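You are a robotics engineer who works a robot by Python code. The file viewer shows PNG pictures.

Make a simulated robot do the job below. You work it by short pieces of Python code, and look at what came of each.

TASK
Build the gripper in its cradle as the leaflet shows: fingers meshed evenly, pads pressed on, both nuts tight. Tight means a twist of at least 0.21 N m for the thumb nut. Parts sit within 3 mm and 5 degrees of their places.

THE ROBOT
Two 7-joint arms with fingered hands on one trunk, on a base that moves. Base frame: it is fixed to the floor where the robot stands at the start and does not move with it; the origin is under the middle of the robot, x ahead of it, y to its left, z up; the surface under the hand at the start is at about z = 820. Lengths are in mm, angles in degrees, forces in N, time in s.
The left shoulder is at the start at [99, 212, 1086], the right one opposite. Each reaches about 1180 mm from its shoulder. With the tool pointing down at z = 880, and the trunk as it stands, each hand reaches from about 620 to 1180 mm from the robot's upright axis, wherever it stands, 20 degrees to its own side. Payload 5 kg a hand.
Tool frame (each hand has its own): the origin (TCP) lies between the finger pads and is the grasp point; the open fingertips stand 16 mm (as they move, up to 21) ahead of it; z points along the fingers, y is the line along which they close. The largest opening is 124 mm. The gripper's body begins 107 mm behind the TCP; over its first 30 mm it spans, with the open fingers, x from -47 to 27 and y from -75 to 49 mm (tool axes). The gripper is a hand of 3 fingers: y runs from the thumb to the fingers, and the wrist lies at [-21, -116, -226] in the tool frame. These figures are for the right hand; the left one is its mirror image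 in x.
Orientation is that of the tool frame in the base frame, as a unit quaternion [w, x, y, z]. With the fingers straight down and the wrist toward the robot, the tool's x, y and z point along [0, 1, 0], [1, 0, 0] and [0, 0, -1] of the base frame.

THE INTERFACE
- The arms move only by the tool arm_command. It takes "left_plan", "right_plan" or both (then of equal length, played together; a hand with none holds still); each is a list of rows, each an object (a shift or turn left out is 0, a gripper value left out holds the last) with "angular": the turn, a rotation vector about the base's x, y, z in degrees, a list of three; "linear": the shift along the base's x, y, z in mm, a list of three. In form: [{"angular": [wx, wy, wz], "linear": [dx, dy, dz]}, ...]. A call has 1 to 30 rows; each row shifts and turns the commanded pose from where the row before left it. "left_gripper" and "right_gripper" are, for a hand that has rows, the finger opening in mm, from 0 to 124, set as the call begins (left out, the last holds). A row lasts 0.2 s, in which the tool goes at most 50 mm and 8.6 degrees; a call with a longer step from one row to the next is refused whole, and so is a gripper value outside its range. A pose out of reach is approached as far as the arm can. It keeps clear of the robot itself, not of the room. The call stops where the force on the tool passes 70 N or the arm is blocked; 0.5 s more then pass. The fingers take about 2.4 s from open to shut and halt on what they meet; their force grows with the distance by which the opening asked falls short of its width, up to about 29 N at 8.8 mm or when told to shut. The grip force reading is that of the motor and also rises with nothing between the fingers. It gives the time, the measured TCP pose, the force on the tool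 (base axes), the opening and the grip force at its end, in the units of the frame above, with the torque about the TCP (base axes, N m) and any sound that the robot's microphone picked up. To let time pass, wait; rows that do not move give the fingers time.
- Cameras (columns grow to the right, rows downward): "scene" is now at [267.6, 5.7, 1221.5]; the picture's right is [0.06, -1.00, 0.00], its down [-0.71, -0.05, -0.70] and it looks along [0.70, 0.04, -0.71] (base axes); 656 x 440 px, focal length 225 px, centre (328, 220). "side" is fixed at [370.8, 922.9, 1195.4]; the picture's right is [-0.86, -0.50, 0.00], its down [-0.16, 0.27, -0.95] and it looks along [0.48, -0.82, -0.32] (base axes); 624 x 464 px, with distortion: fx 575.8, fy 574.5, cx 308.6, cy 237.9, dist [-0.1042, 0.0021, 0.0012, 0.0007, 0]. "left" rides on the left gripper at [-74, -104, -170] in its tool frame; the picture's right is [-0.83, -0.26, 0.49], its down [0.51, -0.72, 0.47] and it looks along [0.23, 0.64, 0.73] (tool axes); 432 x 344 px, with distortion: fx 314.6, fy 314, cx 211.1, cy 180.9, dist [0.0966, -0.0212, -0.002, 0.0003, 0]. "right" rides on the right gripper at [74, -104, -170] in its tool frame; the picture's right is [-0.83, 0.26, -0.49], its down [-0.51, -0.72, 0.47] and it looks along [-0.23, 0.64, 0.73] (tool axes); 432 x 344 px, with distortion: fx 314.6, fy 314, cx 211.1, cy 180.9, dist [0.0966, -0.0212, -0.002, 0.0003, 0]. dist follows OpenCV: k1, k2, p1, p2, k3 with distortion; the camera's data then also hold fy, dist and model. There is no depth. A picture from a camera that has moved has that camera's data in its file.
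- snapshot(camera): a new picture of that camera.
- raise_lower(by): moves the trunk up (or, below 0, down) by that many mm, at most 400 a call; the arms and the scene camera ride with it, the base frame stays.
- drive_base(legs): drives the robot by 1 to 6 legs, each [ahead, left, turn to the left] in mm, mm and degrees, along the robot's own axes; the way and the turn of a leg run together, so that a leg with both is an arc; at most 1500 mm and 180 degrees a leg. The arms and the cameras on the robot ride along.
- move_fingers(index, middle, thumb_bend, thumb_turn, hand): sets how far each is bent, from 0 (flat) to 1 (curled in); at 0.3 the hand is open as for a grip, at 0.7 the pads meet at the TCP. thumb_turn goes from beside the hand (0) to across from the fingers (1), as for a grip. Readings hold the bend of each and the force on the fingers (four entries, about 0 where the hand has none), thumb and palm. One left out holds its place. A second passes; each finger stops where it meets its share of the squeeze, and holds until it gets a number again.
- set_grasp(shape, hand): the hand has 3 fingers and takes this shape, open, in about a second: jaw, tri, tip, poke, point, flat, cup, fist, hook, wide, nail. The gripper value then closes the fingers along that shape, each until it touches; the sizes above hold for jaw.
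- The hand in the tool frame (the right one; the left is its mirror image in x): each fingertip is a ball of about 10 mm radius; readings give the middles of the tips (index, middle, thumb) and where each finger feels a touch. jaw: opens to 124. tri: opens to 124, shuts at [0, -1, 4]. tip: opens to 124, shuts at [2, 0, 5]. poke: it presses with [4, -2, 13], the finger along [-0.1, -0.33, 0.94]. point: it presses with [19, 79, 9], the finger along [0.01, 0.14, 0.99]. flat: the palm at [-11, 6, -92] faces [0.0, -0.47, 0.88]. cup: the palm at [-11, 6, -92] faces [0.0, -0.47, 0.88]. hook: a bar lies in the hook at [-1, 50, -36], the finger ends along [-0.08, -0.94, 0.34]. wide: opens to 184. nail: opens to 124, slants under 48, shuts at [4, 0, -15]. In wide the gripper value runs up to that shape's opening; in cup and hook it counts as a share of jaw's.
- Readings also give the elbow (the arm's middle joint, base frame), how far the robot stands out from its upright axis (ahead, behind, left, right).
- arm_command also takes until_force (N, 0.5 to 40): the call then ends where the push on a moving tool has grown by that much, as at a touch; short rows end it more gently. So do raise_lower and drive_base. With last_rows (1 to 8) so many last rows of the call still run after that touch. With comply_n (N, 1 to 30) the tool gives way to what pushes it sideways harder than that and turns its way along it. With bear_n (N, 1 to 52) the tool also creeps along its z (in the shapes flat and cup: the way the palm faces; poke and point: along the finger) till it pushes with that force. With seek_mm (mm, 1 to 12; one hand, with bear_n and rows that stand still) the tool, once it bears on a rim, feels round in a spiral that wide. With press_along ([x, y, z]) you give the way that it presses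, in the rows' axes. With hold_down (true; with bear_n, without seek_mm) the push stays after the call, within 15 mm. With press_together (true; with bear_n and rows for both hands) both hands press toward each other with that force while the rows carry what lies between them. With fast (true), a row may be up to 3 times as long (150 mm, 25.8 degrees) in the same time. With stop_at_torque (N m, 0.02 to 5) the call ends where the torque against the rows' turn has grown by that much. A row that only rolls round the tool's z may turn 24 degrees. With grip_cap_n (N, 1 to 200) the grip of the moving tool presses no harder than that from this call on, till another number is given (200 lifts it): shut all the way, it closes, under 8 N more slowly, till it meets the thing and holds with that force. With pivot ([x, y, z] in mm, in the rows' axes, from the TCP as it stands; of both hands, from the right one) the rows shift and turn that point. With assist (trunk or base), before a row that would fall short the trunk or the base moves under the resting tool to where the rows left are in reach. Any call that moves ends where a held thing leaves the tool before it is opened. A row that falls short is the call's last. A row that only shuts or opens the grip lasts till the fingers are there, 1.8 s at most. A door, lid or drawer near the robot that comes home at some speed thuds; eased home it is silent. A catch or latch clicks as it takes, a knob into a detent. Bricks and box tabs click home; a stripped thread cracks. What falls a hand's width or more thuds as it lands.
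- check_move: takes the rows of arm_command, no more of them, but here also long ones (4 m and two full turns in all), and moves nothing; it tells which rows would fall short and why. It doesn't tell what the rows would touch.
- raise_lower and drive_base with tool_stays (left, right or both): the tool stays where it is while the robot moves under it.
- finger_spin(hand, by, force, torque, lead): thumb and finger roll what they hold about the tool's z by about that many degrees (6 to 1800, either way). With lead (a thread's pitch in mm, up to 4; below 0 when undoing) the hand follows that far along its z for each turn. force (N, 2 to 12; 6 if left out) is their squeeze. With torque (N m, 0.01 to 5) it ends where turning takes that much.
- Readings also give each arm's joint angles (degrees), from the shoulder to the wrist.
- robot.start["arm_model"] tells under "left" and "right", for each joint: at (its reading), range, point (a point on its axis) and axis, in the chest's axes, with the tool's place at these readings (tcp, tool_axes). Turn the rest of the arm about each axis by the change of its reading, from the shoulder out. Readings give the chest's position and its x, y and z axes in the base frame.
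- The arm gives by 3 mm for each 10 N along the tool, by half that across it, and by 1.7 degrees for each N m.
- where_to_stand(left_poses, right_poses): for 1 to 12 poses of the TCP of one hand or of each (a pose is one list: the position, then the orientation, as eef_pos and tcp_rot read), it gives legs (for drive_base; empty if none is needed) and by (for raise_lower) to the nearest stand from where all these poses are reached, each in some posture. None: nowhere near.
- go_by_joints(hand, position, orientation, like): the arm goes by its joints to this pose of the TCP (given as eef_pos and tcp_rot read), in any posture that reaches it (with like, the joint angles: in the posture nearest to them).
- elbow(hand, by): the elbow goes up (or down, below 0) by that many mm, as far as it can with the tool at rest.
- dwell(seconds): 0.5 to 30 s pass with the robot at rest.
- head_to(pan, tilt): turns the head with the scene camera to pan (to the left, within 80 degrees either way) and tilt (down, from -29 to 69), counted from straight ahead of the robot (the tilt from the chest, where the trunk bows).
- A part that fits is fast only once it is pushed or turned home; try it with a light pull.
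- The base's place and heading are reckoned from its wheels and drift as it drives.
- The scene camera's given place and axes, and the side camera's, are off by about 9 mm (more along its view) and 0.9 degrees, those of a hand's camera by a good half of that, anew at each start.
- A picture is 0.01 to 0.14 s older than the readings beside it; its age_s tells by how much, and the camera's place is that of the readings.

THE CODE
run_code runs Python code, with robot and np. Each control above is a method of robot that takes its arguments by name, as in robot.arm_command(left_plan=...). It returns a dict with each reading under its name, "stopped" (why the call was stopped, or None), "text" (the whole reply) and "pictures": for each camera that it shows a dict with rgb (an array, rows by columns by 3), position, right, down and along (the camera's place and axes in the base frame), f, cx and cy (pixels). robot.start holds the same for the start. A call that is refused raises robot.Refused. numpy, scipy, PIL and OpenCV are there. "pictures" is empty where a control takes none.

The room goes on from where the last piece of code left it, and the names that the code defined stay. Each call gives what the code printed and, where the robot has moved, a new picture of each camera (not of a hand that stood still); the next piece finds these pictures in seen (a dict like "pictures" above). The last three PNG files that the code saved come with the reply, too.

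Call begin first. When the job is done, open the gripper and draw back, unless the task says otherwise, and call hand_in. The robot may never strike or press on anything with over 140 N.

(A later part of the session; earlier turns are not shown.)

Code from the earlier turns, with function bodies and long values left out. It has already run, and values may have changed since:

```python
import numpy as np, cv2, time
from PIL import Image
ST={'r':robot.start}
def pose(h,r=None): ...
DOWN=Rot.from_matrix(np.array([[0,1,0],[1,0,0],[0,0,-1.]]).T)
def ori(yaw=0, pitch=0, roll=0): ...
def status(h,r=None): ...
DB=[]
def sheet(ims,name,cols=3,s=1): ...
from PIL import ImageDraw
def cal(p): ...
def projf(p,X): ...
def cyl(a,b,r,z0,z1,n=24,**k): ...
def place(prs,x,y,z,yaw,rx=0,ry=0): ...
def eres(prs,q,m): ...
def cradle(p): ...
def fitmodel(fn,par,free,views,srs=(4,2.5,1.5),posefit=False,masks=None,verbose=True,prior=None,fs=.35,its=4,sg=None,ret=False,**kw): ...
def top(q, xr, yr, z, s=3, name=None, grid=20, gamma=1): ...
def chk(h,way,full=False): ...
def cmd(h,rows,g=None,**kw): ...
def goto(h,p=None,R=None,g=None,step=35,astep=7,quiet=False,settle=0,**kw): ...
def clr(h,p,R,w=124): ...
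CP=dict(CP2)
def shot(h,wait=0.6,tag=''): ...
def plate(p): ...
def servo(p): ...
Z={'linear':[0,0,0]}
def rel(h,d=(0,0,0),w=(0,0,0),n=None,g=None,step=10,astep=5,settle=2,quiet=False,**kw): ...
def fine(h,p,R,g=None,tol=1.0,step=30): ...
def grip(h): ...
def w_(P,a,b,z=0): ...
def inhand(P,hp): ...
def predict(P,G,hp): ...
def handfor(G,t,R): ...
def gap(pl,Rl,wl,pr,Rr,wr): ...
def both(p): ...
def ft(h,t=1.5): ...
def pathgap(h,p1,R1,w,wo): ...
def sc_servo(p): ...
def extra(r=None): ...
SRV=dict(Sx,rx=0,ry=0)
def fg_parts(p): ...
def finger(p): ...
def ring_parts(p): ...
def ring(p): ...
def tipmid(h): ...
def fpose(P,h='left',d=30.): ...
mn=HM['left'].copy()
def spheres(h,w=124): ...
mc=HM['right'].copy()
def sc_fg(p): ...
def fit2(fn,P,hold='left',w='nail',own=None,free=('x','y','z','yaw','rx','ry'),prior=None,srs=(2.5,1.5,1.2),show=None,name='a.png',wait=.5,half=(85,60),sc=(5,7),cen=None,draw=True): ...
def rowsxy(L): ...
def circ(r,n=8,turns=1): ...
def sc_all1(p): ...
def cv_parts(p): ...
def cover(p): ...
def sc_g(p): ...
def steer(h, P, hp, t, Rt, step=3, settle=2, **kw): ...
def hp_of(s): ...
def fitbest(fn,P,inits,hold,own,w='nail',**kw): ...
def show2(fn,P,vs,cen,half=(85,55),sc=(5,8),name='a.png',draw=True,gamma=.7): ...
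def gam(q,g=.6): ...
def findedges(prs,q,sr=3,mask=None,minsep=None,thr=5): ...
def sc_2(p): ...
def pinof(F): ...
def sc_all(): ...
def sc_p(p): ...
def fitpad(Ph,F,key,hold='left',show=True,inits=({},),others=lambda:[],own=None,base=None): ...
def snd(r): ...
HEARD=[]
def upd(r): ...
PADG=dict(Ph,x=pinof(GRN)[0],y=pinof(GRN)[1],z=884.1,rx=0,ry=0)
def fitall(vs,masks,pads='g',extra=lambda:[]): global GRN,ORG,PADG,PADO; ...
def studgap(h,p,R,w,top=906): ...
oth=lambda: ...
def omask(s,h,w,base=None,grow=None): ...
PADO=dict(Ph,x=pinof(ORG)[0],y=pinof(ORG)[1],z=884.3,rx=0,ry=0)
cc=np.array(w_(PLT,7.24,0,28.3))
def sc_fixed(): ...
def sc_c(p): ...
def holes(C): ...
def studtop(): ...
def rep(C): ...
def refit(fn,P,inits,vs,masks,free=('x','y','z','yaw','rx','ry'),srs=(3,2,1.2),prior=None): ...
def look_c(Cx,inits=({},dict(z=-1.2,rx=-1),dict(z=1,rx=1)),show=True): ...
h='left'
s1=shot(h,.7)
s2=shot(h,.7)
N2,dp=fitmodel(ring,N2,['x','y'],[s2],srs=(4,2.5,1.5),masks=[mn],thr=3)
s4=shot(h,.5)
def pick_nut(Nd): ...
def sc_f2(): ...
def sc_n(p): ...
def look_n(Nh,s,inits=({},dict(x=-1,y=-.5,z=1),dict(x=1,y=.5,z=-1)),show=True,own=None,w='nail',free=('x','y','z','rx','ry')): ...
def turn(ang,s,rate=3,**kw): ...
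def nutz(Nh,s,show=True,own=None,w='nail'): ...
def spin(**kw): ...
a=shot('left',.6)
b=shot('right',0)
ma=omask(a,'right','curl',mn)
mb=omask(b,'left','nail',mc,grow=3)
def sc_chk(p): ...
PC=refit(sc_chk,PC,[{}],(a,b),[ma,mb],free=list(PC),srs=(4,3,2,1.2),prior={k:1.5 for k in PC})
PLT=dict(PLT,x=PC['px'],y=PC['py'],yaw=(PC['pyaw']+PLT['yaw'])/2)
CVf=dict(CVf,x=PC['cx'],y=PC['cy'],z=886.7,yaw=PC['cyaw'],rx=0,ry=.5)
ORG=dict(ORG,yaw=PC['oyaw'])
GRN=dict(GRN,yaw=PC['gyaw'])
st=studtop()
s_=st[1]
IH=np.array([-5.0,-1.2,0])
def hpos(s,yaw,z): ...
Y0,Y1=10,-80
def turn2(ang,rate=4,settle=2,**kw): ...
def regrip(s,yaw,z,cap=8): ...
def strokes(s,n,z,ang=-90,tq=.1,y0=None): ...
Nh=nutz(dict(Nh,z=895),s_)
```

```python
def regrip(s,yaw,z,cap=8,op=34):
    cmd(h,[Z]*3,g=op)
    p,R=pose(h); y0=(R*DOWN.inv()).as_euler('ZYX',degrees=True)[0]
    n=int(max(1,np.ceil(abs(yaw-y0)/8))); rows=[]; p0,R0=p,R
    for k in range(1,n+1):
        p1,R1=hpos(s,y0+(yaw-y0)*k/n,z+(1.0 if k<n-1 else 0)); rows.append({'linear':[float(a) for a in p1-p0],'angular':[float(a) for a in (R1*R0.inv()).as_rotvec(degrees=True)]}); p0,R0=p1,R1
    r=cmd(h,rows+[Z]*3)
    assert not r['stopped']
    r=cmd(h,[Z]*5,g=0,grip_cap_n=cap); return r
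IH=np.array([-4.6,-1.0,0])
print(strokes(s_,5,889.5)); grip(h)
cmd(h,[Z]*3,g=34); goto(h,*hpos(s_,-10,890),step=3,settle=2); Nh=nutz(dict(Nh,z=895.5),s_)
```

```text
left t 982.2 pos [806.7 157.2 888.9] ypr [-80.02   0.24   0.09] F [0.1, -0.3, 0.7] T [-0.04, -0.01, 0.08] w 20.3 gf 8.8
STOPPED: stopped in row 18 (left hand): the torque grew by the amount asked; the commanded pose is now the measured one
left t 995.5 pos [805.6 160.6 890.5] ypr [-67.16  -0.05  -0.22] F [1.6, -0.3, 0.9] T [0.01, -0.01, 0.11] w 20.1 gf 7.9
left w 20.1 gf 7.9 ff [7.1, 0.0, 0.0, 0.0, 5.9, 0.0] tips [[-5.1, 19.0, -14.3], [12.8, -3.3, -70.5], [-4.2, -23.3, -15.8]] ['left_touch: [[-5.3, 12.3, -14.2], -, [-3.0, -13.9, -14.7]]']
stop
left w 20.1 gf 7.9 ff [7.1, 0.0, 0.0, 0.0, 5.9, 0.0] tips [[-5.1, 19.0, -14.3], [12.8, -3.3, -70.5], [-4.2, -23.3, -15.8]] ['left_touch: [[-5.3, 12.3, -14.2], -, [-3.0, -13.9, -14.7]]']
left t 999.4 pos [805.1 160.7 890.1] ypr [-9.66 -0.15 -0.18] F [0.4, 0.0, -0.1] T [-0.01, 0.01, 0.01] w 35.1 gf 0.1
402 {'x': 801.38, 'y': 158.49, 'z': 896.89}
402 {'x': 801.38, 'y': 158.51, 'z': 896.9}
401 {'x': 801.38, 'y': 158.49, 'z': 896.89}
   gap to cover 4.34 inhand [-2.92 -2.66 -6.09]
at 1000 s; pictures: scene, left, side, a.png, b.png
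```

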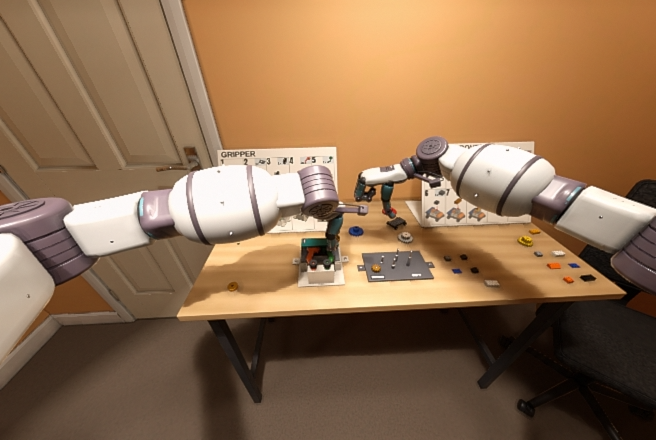

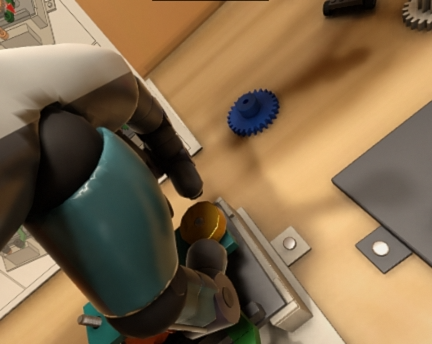

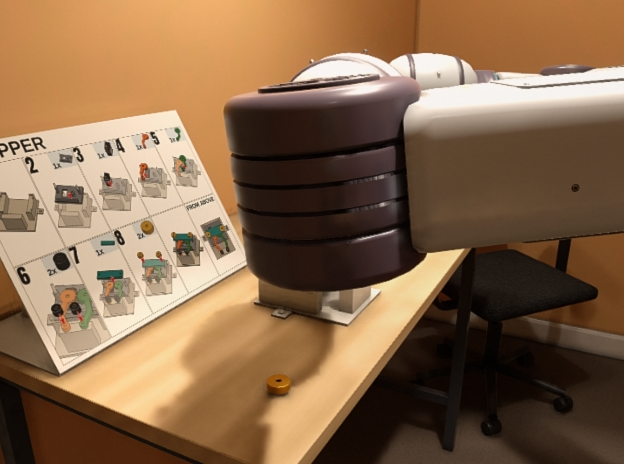

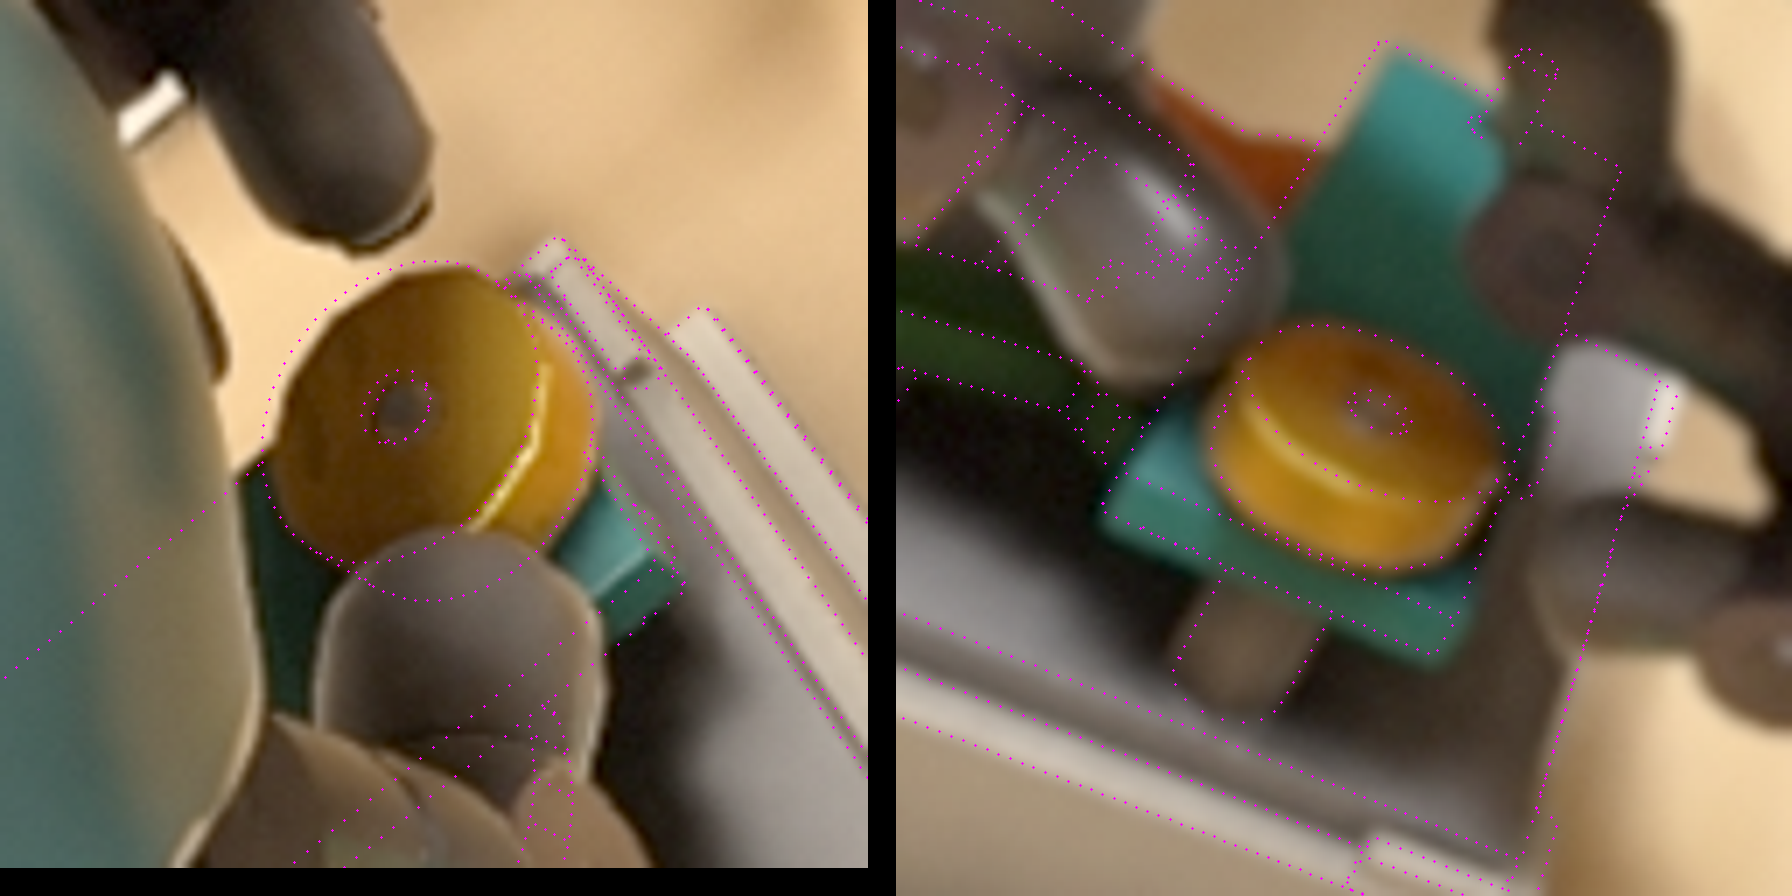

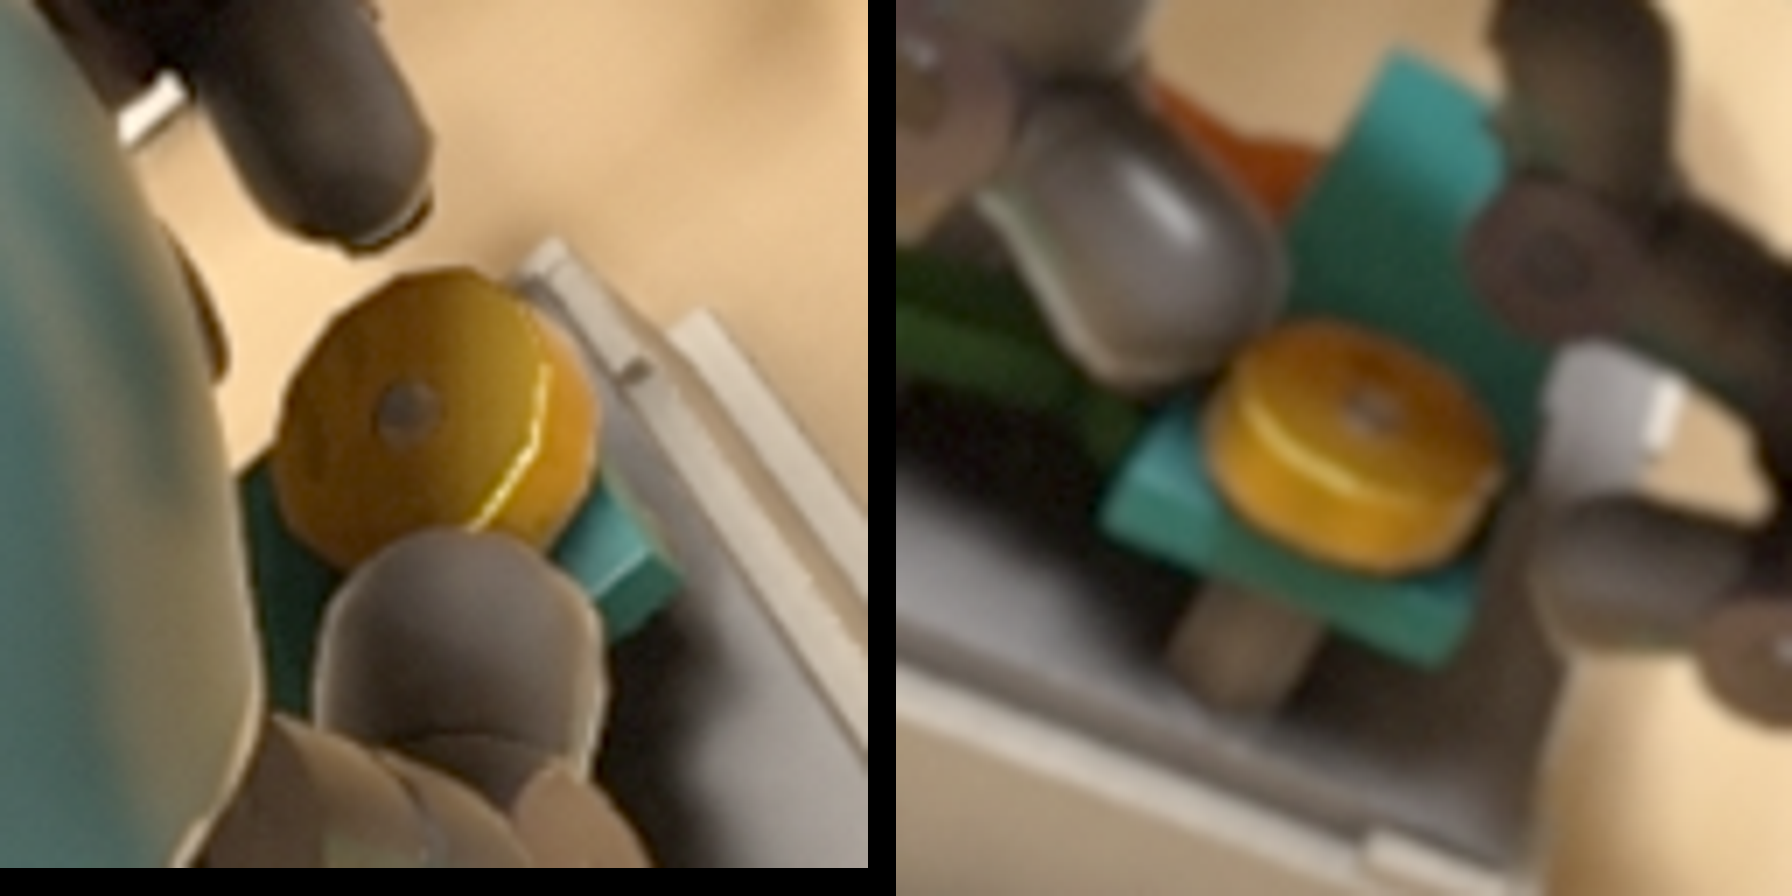

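```python
sd=robot.snapshot(camera='side')['pictures']['side']
v=projf(sd,np.array([687,444,826.])); im1=Image.fromarray(sd['rgb']).crop((int(v[0])-30,int(v[1])-30,int(v[0])+30,int(v[1])+30)).resize((720,720),Image.BICUBIC)
# earlier right-camera view of the spare nut, and the nut in the hand
ims=[im1]
for q in DB[::-1]:
    if q['h']=='right' and abs(q['r']['t']-822)<1.5:
        u=projf(cal(q),np.array([798,157,917.])); ims.append(Image.fromarray((255*(q['rgb']/255.)**.5).astype('u1')).crop((int(u[0])-30,int(u[1])-30,int(u[0])+30,int(u[1])+30)).resize((720,720),Image.BICUBIC)); break
sheet(ims,'a.png',2)
# triangulate the disc's height from the two views made before the pick
Q,dp=fitmodel(ring,dict(N2,x=670,y=383.5,z=823.),['x','y','z'],[s1,s2,s4],srs=(4,2.5,1.5),masks=[mn]*3,thr=3)
```

```text
x=666.87(0.69) y=382.16(0.36) z=826.92(1.18)
 n [38, 21, 16] med [0.57 0.44 0.22]
at 1000 s; pictures: a.png
```

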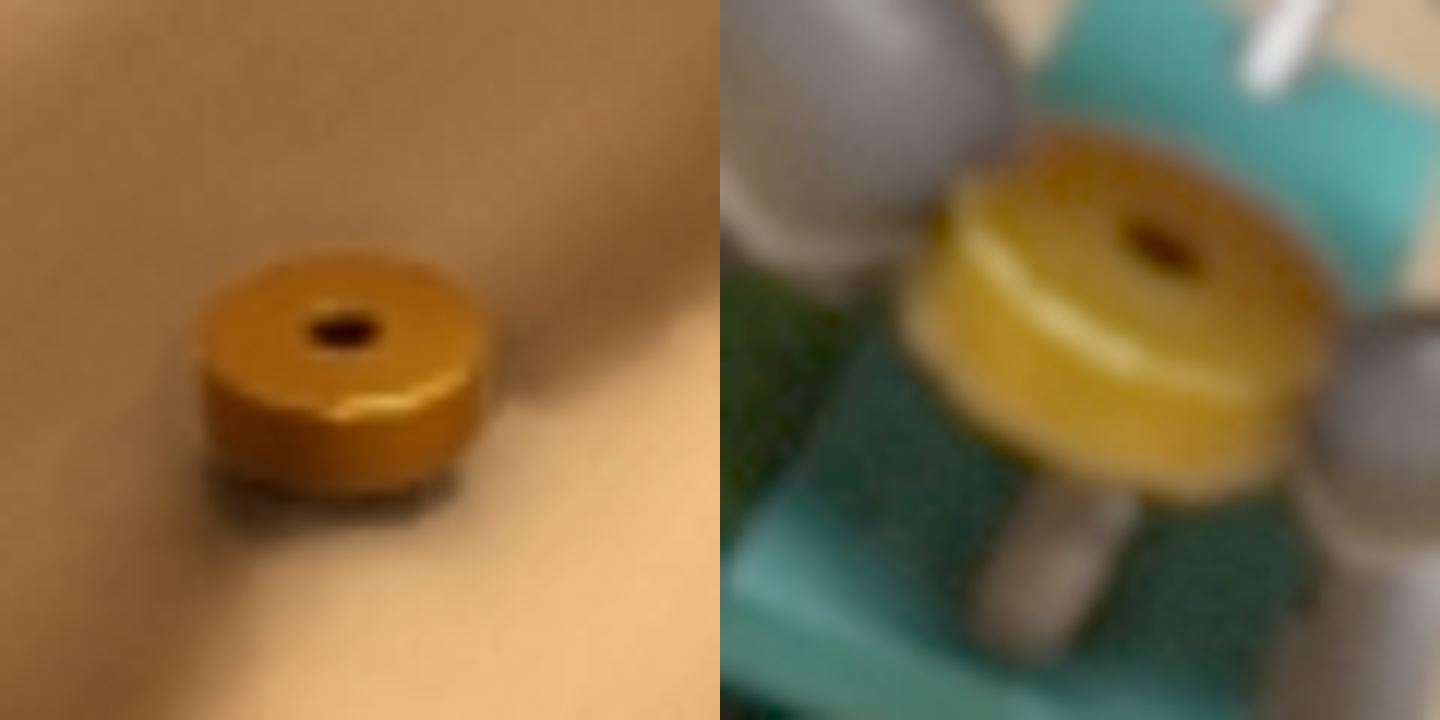

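```python
def tq(n=6):
    T=[];F=[]
    for k in range(n):
        r=upd(robot.dwell(seconds=.5)); T.append(r[h+'_ft_torque']); F.append(r[h+'_mean force'])
    T=np.array(T);F=np.mean(F,axis=0); p,R=pose(h); v=R.apply([-4.5,-1.3,0])/1000
    return T[:,2].mean()-(v[0]*F[1]-v[1]*F[0]),T[:,2].std()/np.sqrt(n),F.round(1)
def yawof(): return (pose(h)[1]*DOWN.inv()).as_euler('ZYX',degrees=True)[0]
cmd(h,[Z]*2,g=34); fine(h,*hpos(s_,5,889.0),step=3); print('tare',tq(6))
cmd(h,[Z]*5,g=0,grip_cap_n=10); grip(h)
cmd(h,[Z]*5,g=0,grip_cap_n=20); status(h); grip(h); print(tq(4))
imgs=[shot(h,0)]
for k in range(6):
    r=turn2(-3,rate=1.5,settle=1); t_=tq(4); print(round(yawof(),1),t_,r['left_width'],r['left_grasp_force'])
    if t_[0]>.24: break
grip(h); imgs.append(shot(h,0))
sheet([Image.fromarray(q['rgb']).crop((165,175,245,255)).resize((800,800),Image.BICUBIC) for q in imgs],'a.png',2)
```

```text
left t 1003.2 pos [802.1 165.  889. ] ypr [4.62 0.42 0.39] F [-0.2, -0.4, 0.6] T [-0.01, 0.02, 0.0] w 35.1 gf 0.1
tare (np.float64(-0.008410635939502102), np.float64(0.013625276076034138), array([ 0. ,  0. , -0.1]))
left w 21.7 gf 9.9 ff [8.7, 0.1, 0.0, 0.0, 6.7, 0.1] tips [[-5.1, 19.8, -15.4], [11.8, -2.6, -70.4], [-3.5, -23.3, -16.8]] ['left_touch: [[-4.8, 12.8, -14.9], -, [-6.4, -15.3, -17.2]]']
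left t 1009.5 pos [801.1 164.4 890.3] ypr [4.78 0.41 0.23] F [1.9, 0.6, 0.0] T [-0.02, -0.02, 0.0] w 20.5 gf 19.6
left w 20.5 gf 19.6 ff [18.3, 0.1, 0.0, 0.0, 16.1, 0.1] tips [[-6.3, 18.6, -14.7], [11.8, -2.6, -70.4], [-2.6, -22.1, -16.9]] ['left_touch: [[-5.7, 12.9, -14.7], -, [-4.9, -15.1, -17.2]]']
(np.float64(-0.0029070888852668186), np.float64(0.008926785535678564), array([ 1.5,  1.8, -0.3]))
1.9 (np.float64(0.02547078061290816), np.float64(0.008926785535678564), array([1.6, 0.4, 0.4])) 20.4 19.9
-1.0 (np.float64(-0.00018439752857111547), np.float64(0.015000000000000001), array([0.6, 1.8, 0.1])) 20.2 19.5
-4.0 (np.float64(0.00722572451460439), np.float64(0.006123724356957945), array([3. , 0.3, 0.3])) 19.6 17.5
-7.0 (np.float64(0.08886317305186109), np.float64(0.009601432184835758), array([1. , 0.3, 0.1])) 20.2 19.8
-9.8 (np.float64(0.1439882145280389), np.float64(0.00790569415042095), array([ 0.9, -1.1, -0.2])) 19.7 20.0
-12.8 (np.float64(0.13805921756336467), np.float64(0.0075), array([ 1.7, -0. ,  0.4])) 19.6 20.0
left w 19.6 gf 19.7 ff [18.1, 0.0, 0.0, 0.1, 16.7, 0.0] tips [[-5.8, 18.1, -14.4], [11.8, -2.6, -70.4], [-3.3, -21.6, -16.8]] ['left_touch: [[-4.9, 12.0, -15.0], -, [-3.7, -13.2, -17.0]]']
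at 1028 s; pictures: scene, left, side, a.png
```

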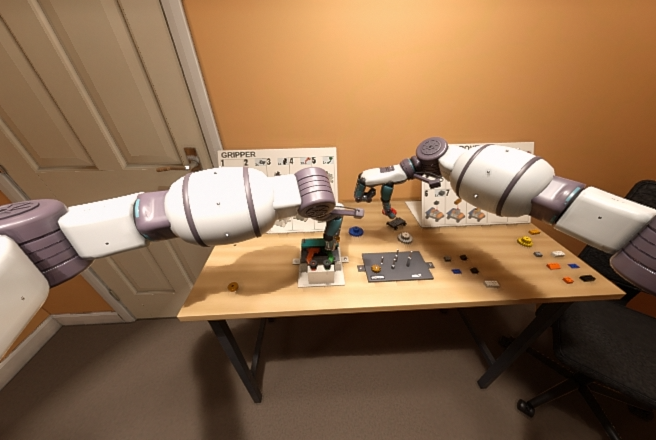

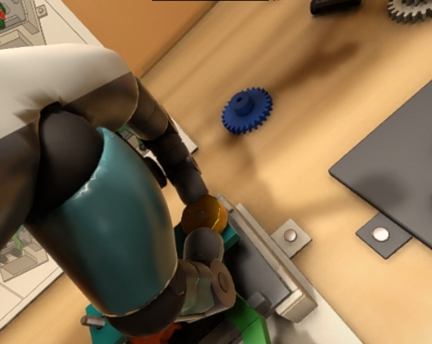

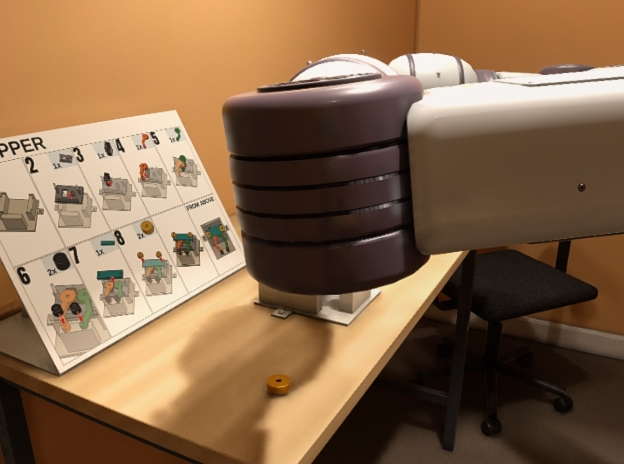

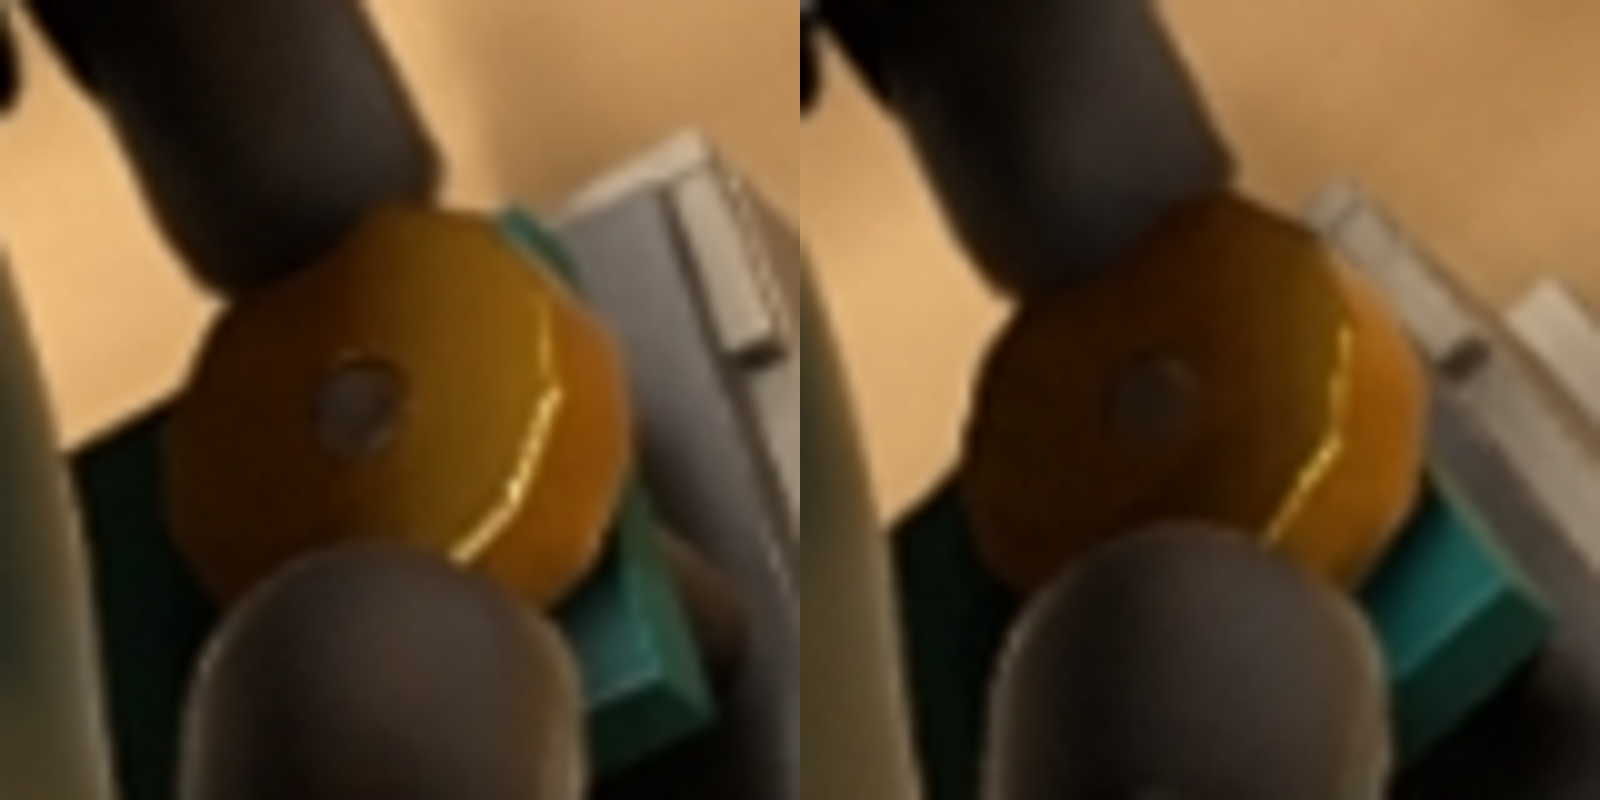

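```python
def nut12(p):
    c=cyl(0,0,13.5,0,p['h'],n=12); c.pop('c'); c['P']*=p.get('R',13.9)/np.linalg.norm(c['P'][0]); c['use']='tb'
    return place([c,cyl(0,0,p['hr'],0,p['h'],n=10,hole=True,use='t')],p['x'],p['y'],p['z'],p['yaw'],0,0)
def nutang(q,s,z=896.7,verbose=False):
    P,_=fitmodel(ring,dict(N2,x=s[0],y=s[1],z=z,r=13.5,rx=0,ry=0,yaw=0),['x','y'],[q],srs=(3,2),masks=[mn2],thr=3,verbose=False)
    out=[]
    for y0 in (0,7.5,15,22.5):
        Q,_,ms=fitmodel(nut12,dict(P,yaw=y0,R=13.9),['x','y','yaw'],[q],srs=(1.5,1.2),masks=[mn2],thr=3,verbose=False,ret=True,fs=.15,prior=dict(x=1,y=1,yaw=8))
        r=eres(nut12(Q),cal(q),ms[0]); out.append((np.sum(1/(1+(r/.15)**2)),Q))
    if verbose: print([(round(a_,1),round(Q['yaw']%30,1)) for a_,Q in out])
    return max(out,key=lambda o:o[0])[1]
mn2=mn.copy(); cv2.circle(mn2,(204,217),27,1 if mn.max()==1 else 255,-1); cv2.circle(mn2,(204,247),20,0,-1); cv2.circle(mn2,(191,187),19,0,-1)
def nutsheet(qs,s,name='a.png'):
    ims=[]
    for q in qs:
        Q=nutang(q,s,verbose=True); im=top(cal(q),(Q['x']-18,Q['x']+18),(Q['y']-18,Q['y']+18),Q['z']+Q['h'],13,None,grid=0,gamma=.55); d=ImageDraw.Draw(im); c=234
        for k in range(12):
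            t=np.radians(Q['yaw']+30*k); d.line([(c-13*15*np.sin(t),c-13*15*np.cos(t)),(c-13*17.5*np.sin(t),c-13*17.5*np.cos(t))],fill=(255,0,255))
        d.text((5,5),'t=%.0f ang=%.1f'%(q['r']['t'],Q['yaw']%30),fill=(255,255,255)); ims.append(im)
    sheet(ims,name,4)
L=[q for q in DB if q['h']=='left' and q['r']['t']>950]; print([q['r']['t'] for q in L])
nutsheet(L,s_)
```

```text
[954.0, 963.8, 973.6, 999.9, 1011.5, 1028.3]
[(np.float64(10.9), np.float64(3.4)), (np.float64(13.8), np.float64(7.9)), (np.float64(11.5), np.float64(13.3)), (np.float64(8.9), np.float64(21.7))]
[(np.float64(9.2), np.float64(0.7)), (np.float64(5.1), np.float64(5.8)), (np.float64(5.8), np.float64(15.6)), (np.float64(9.2), np.float64(23.9))]
[(np.float64(13.8), np.float64(2.5)), (np.float64(17.0), np.float64(7.5)), (np.float64(10.2), np.float64(12.4)), (np.float64(11.8), np.float64(22.6))]
[(np.float64(12.4), np.float64(3.2)), (np.float64(12.1), np.float64(8.1)), (np.float64(12.3), np.float64(14.5)), (np.float64(8.8), np.float64(21.5))]
[(np.float64(7.4), np.float64(3.4)), (np.float64(11.0), np.float64(8.1)), (np.float64(9.3), np.float64(11.5)), (np.float64(8.8), np.float64(22.0))]
[(np.float64(10.8), np.float64(0.6)), (np.float64(8.0), np.float64(7.9)), (np.float64(8.6), np.float64(13.4)), (np.float64(8.5), np.float64(22.9))]
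at 1028 s; pictures: a.png
```

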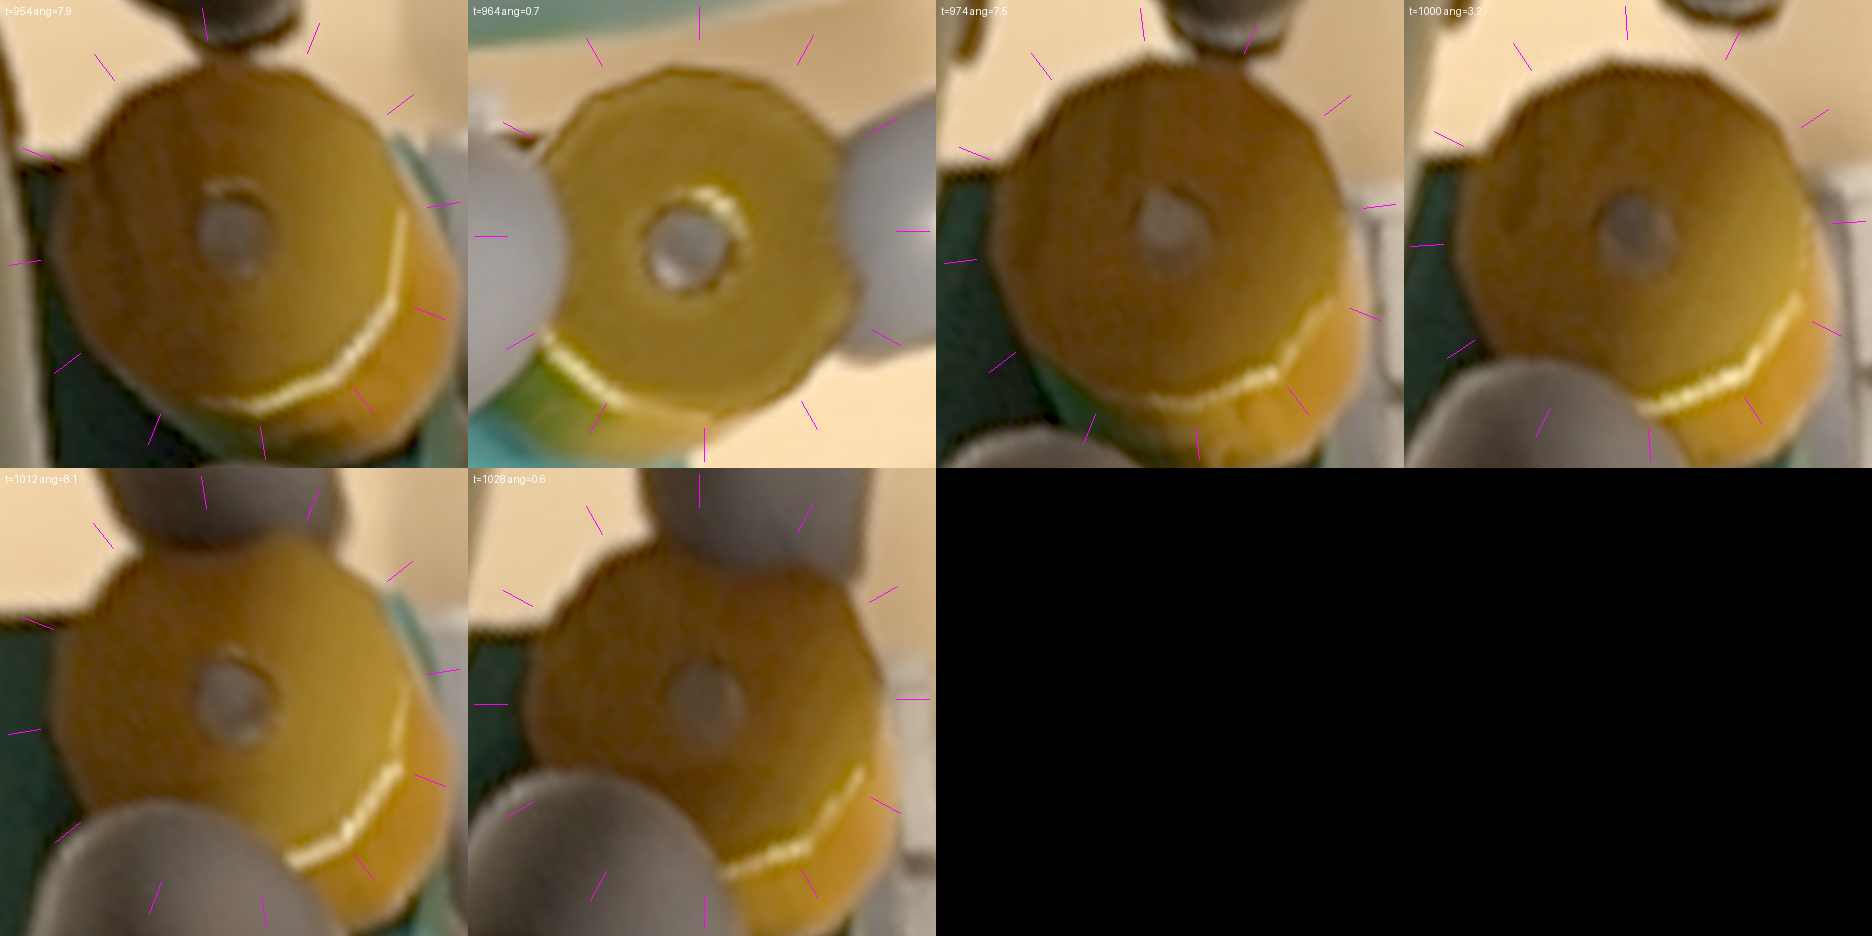

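```python
cmd(h,[Z]*3,g=36); rel(h,(0,0,14),step=4)
p1,R1=hpos(s_,10,945); p1=p1+[0,40,0]; print(round(gap(p1,R1,124,*pose('right'),'curl')),clr(h,p1,R1,124))
goto(h,p1,R1,step=15)
upd(robot.set_grasp(shape='tip',hand=h)); upd(robot.dwell(seconds=1)); cmd(h,[Z]*12,g=36); grip(h); print(tipmid(h))
s6=shot(h,.5); Image.fromarray(s6['rgb']).resize((1296,1032),Image.BICUBIC).save('a.png')
```

```text
left t 1031.3 pos [802.2 165.  904. ] ypr [-12.91   0.12   0.34] F [-0.5, -0.3, 1.0] T [0.01, -0.03, 0.02] w 36.2 gf 0.0
79 {'leaf': 102, 'leaf2': 383, 'wall': 249, 'zmin': 930}
left t 1032.6 pos [802.3 201.1 943.9] ypr [ 9.57  0.48 -0.04] F [-0.6, 0.7, 0.4] T [0.0, 0.02, -0.03] w 36.1 gf 0.1
left w 33.3 gf 0.1 ff [0.0, 0.0, 0.0, 0.1, 0.1, 0.0] tips [[-1.2, 27.3, 5.1], [12.6, -3.7, -57.1], [0.9, -28.4, 4.7]] []
[-0.15 -0.55  4.9 ]
at 1039 s; pictures: scene, left, side, a.png
```

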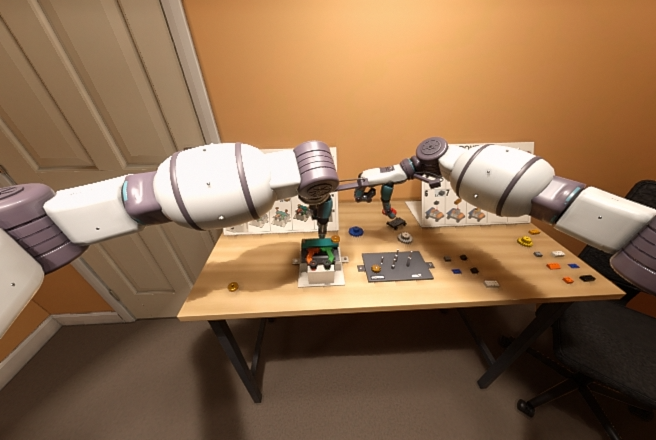

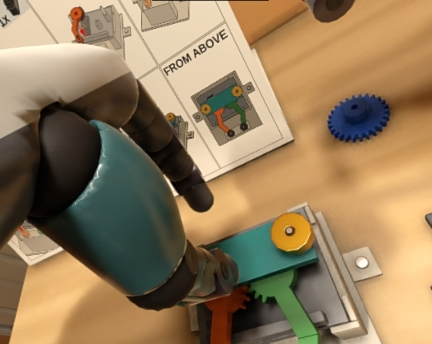

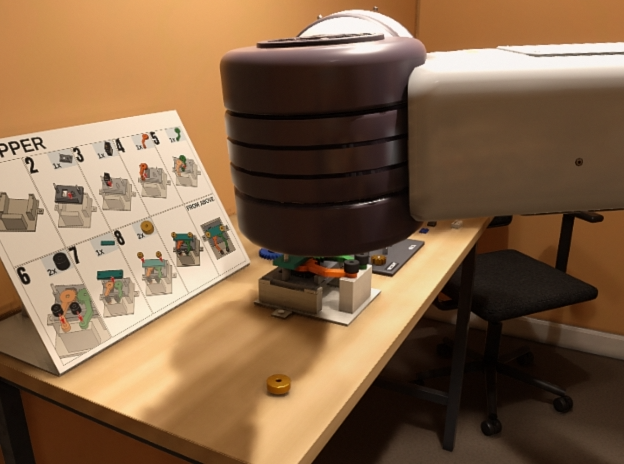

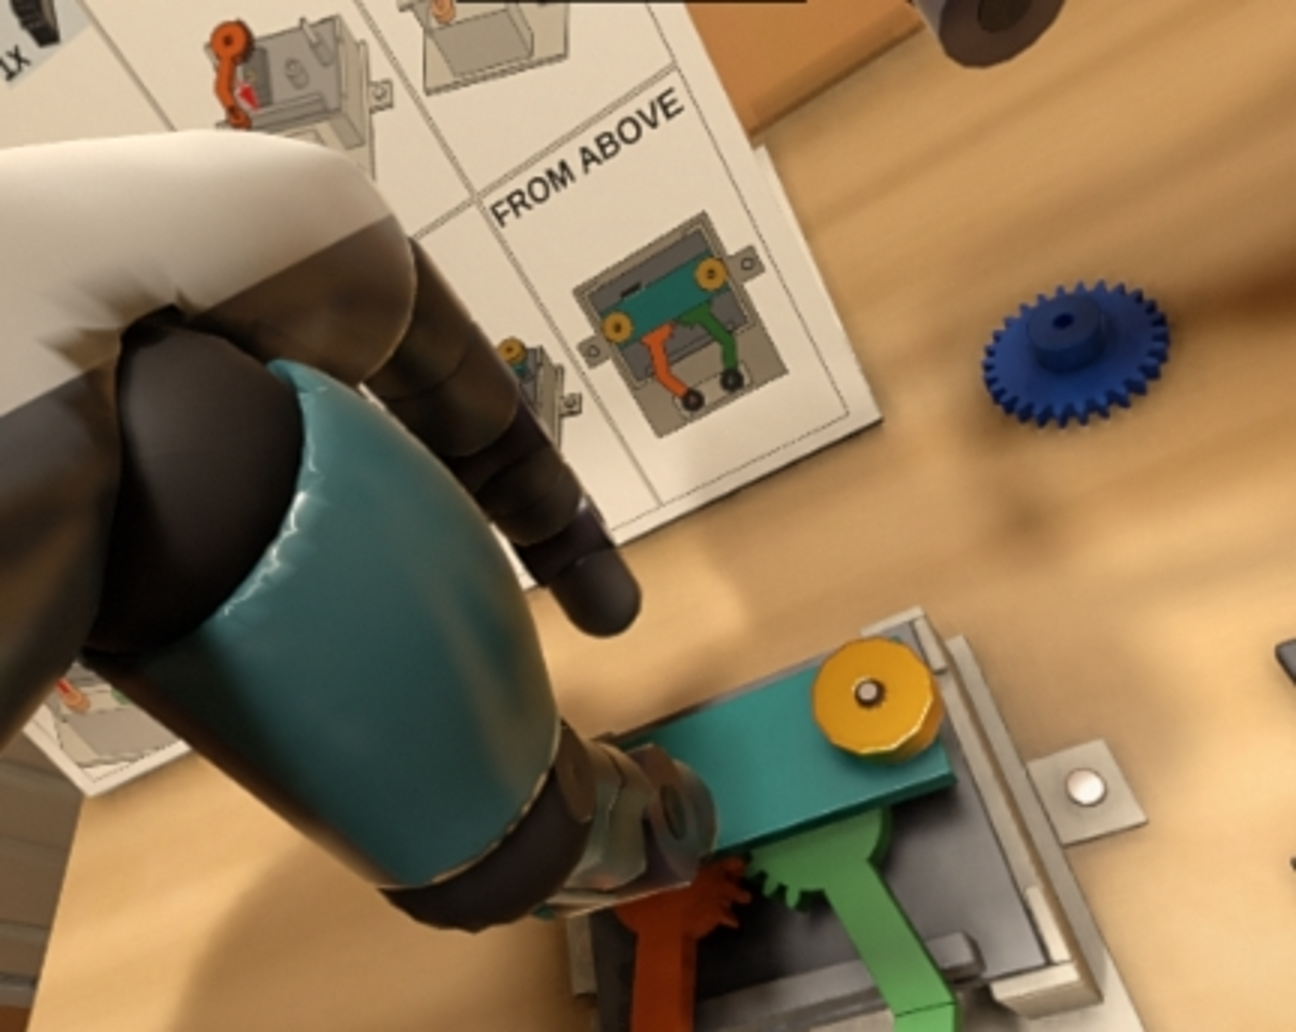

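```python
IH=np.array([-1.2,-.8,0])
def turn2(ang,rate=4,settle=2,**kw):
    p,R=pose(h); n=int(np.ceil(abs(ang)/rate)); v=R.apply(IH)
    return cmd(h,[{'angular':[0,0,ang/n]}]*n+[Z]*settle,pivot=[float(v[0]),float(v[1]),0.],**kw)
def tq(n=6):
    T=[];F=[]
    for k in range(n):
        r=upd(robot.dwell(seconds=.5)); T.append(r[h+'_ft_torque']); F.append(r[h+'_mean force'])
    T=np.array(T);F=np.mean(F,axis=0); p,R=pose(h); v=R.apply(IH)/1000
    return round(float(T[:,2].mean()-(v[0]*F[1]-v[1]*F[0])),3),F.round(1)
goto(h,*hpos(s_,15,935),g=39,step=12); fine(h,*hpos(s_,15,922),step=6); goto(h,*hpos(s_,15,908.5),step=3,settle=2,until_force=4)
cmd(h,[Z]*6,g=0,grip_cap_n=8); status(h); grip(h)
cmd(h,[Z]*5,g=0,grip_cap_n=15); status(h); grip(h); print(tq(4))
a=shot(h,0); b=shot('right',0)
show2(lambda p:ring(p),dict(Nh,x=s_[0],y=s_[1],z=896.7),(a,b),s_-[0,0,5],half=(62,56),sc=(7,8),name='b.png',draw=False,gamma=.6); imgs=[a]
```

```text
left t 1040.7 pos [801.7 160.5 933.4] ypr [15.02 -0.25 -0.05] F [-0.2, -0.1, 0.1] T [0.02, 0.0, 0.0] w 37.1 gf 0.0
left t 1043.2 pos [800.2 160.2 922.6] ypr [15.12  0.46 -0.22] F [-0.4, -0.5, -0.1] T [-0.01, -0.03, -0.01] w 37.1 gf 0.0
left t 1044.8 pos [801.6 159.7 908.8] ypr [15.11 -0.18 -0.14] F [-0.5, 0.2, -0.4] T [0.01, 0.02, 0.04] w 37.1 gf 0.0
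left t 1047.0 pos [801.5 159.7 908.8] ypr [15.11 -0.18 -0.14] F [-0.3, -0.4, -0.4] T [-0.01, 0.01, 0.07] w 22.2 gf 8.3
left w 22.2 gf 8.3 ff [6.4, 0.0, 0.1, 0.0, 7.5, 0.0] tips [[-2.1, 21.0, 4.2], [12.0, -3.8, -70.5], [-0.5, -22.1, 4.4]] ['left_touch: [[-3.4, 13.9, 5.6], -, [1.4, -13.7, 4.1]]']
left t 1048.1 pos [801.4 159.8 908.6] ypr [15.27 -0.25 -0.05] F [-1.5, 0.0, -0.3] T [0.03, -0.02, 0.09] w 22.5 gf 14.9
left w 22.5 gf 14.9 ff [12.8, 0.1, 0.1, 0.0, 13.9, 0.0] tips [[-2.1, 21.0, 4.2], [11.9, -3.2, -71.3], [-0.4, -20.3, 4.4]] ['left_touch: [[-3.6, 14.1, 5.1], -, [1.5, -14.2, 4.1]]']
(0.094, array([-1.3, -0. ,  0.1]))
at 1050 s; pictures: scene, left, side, b.png
```

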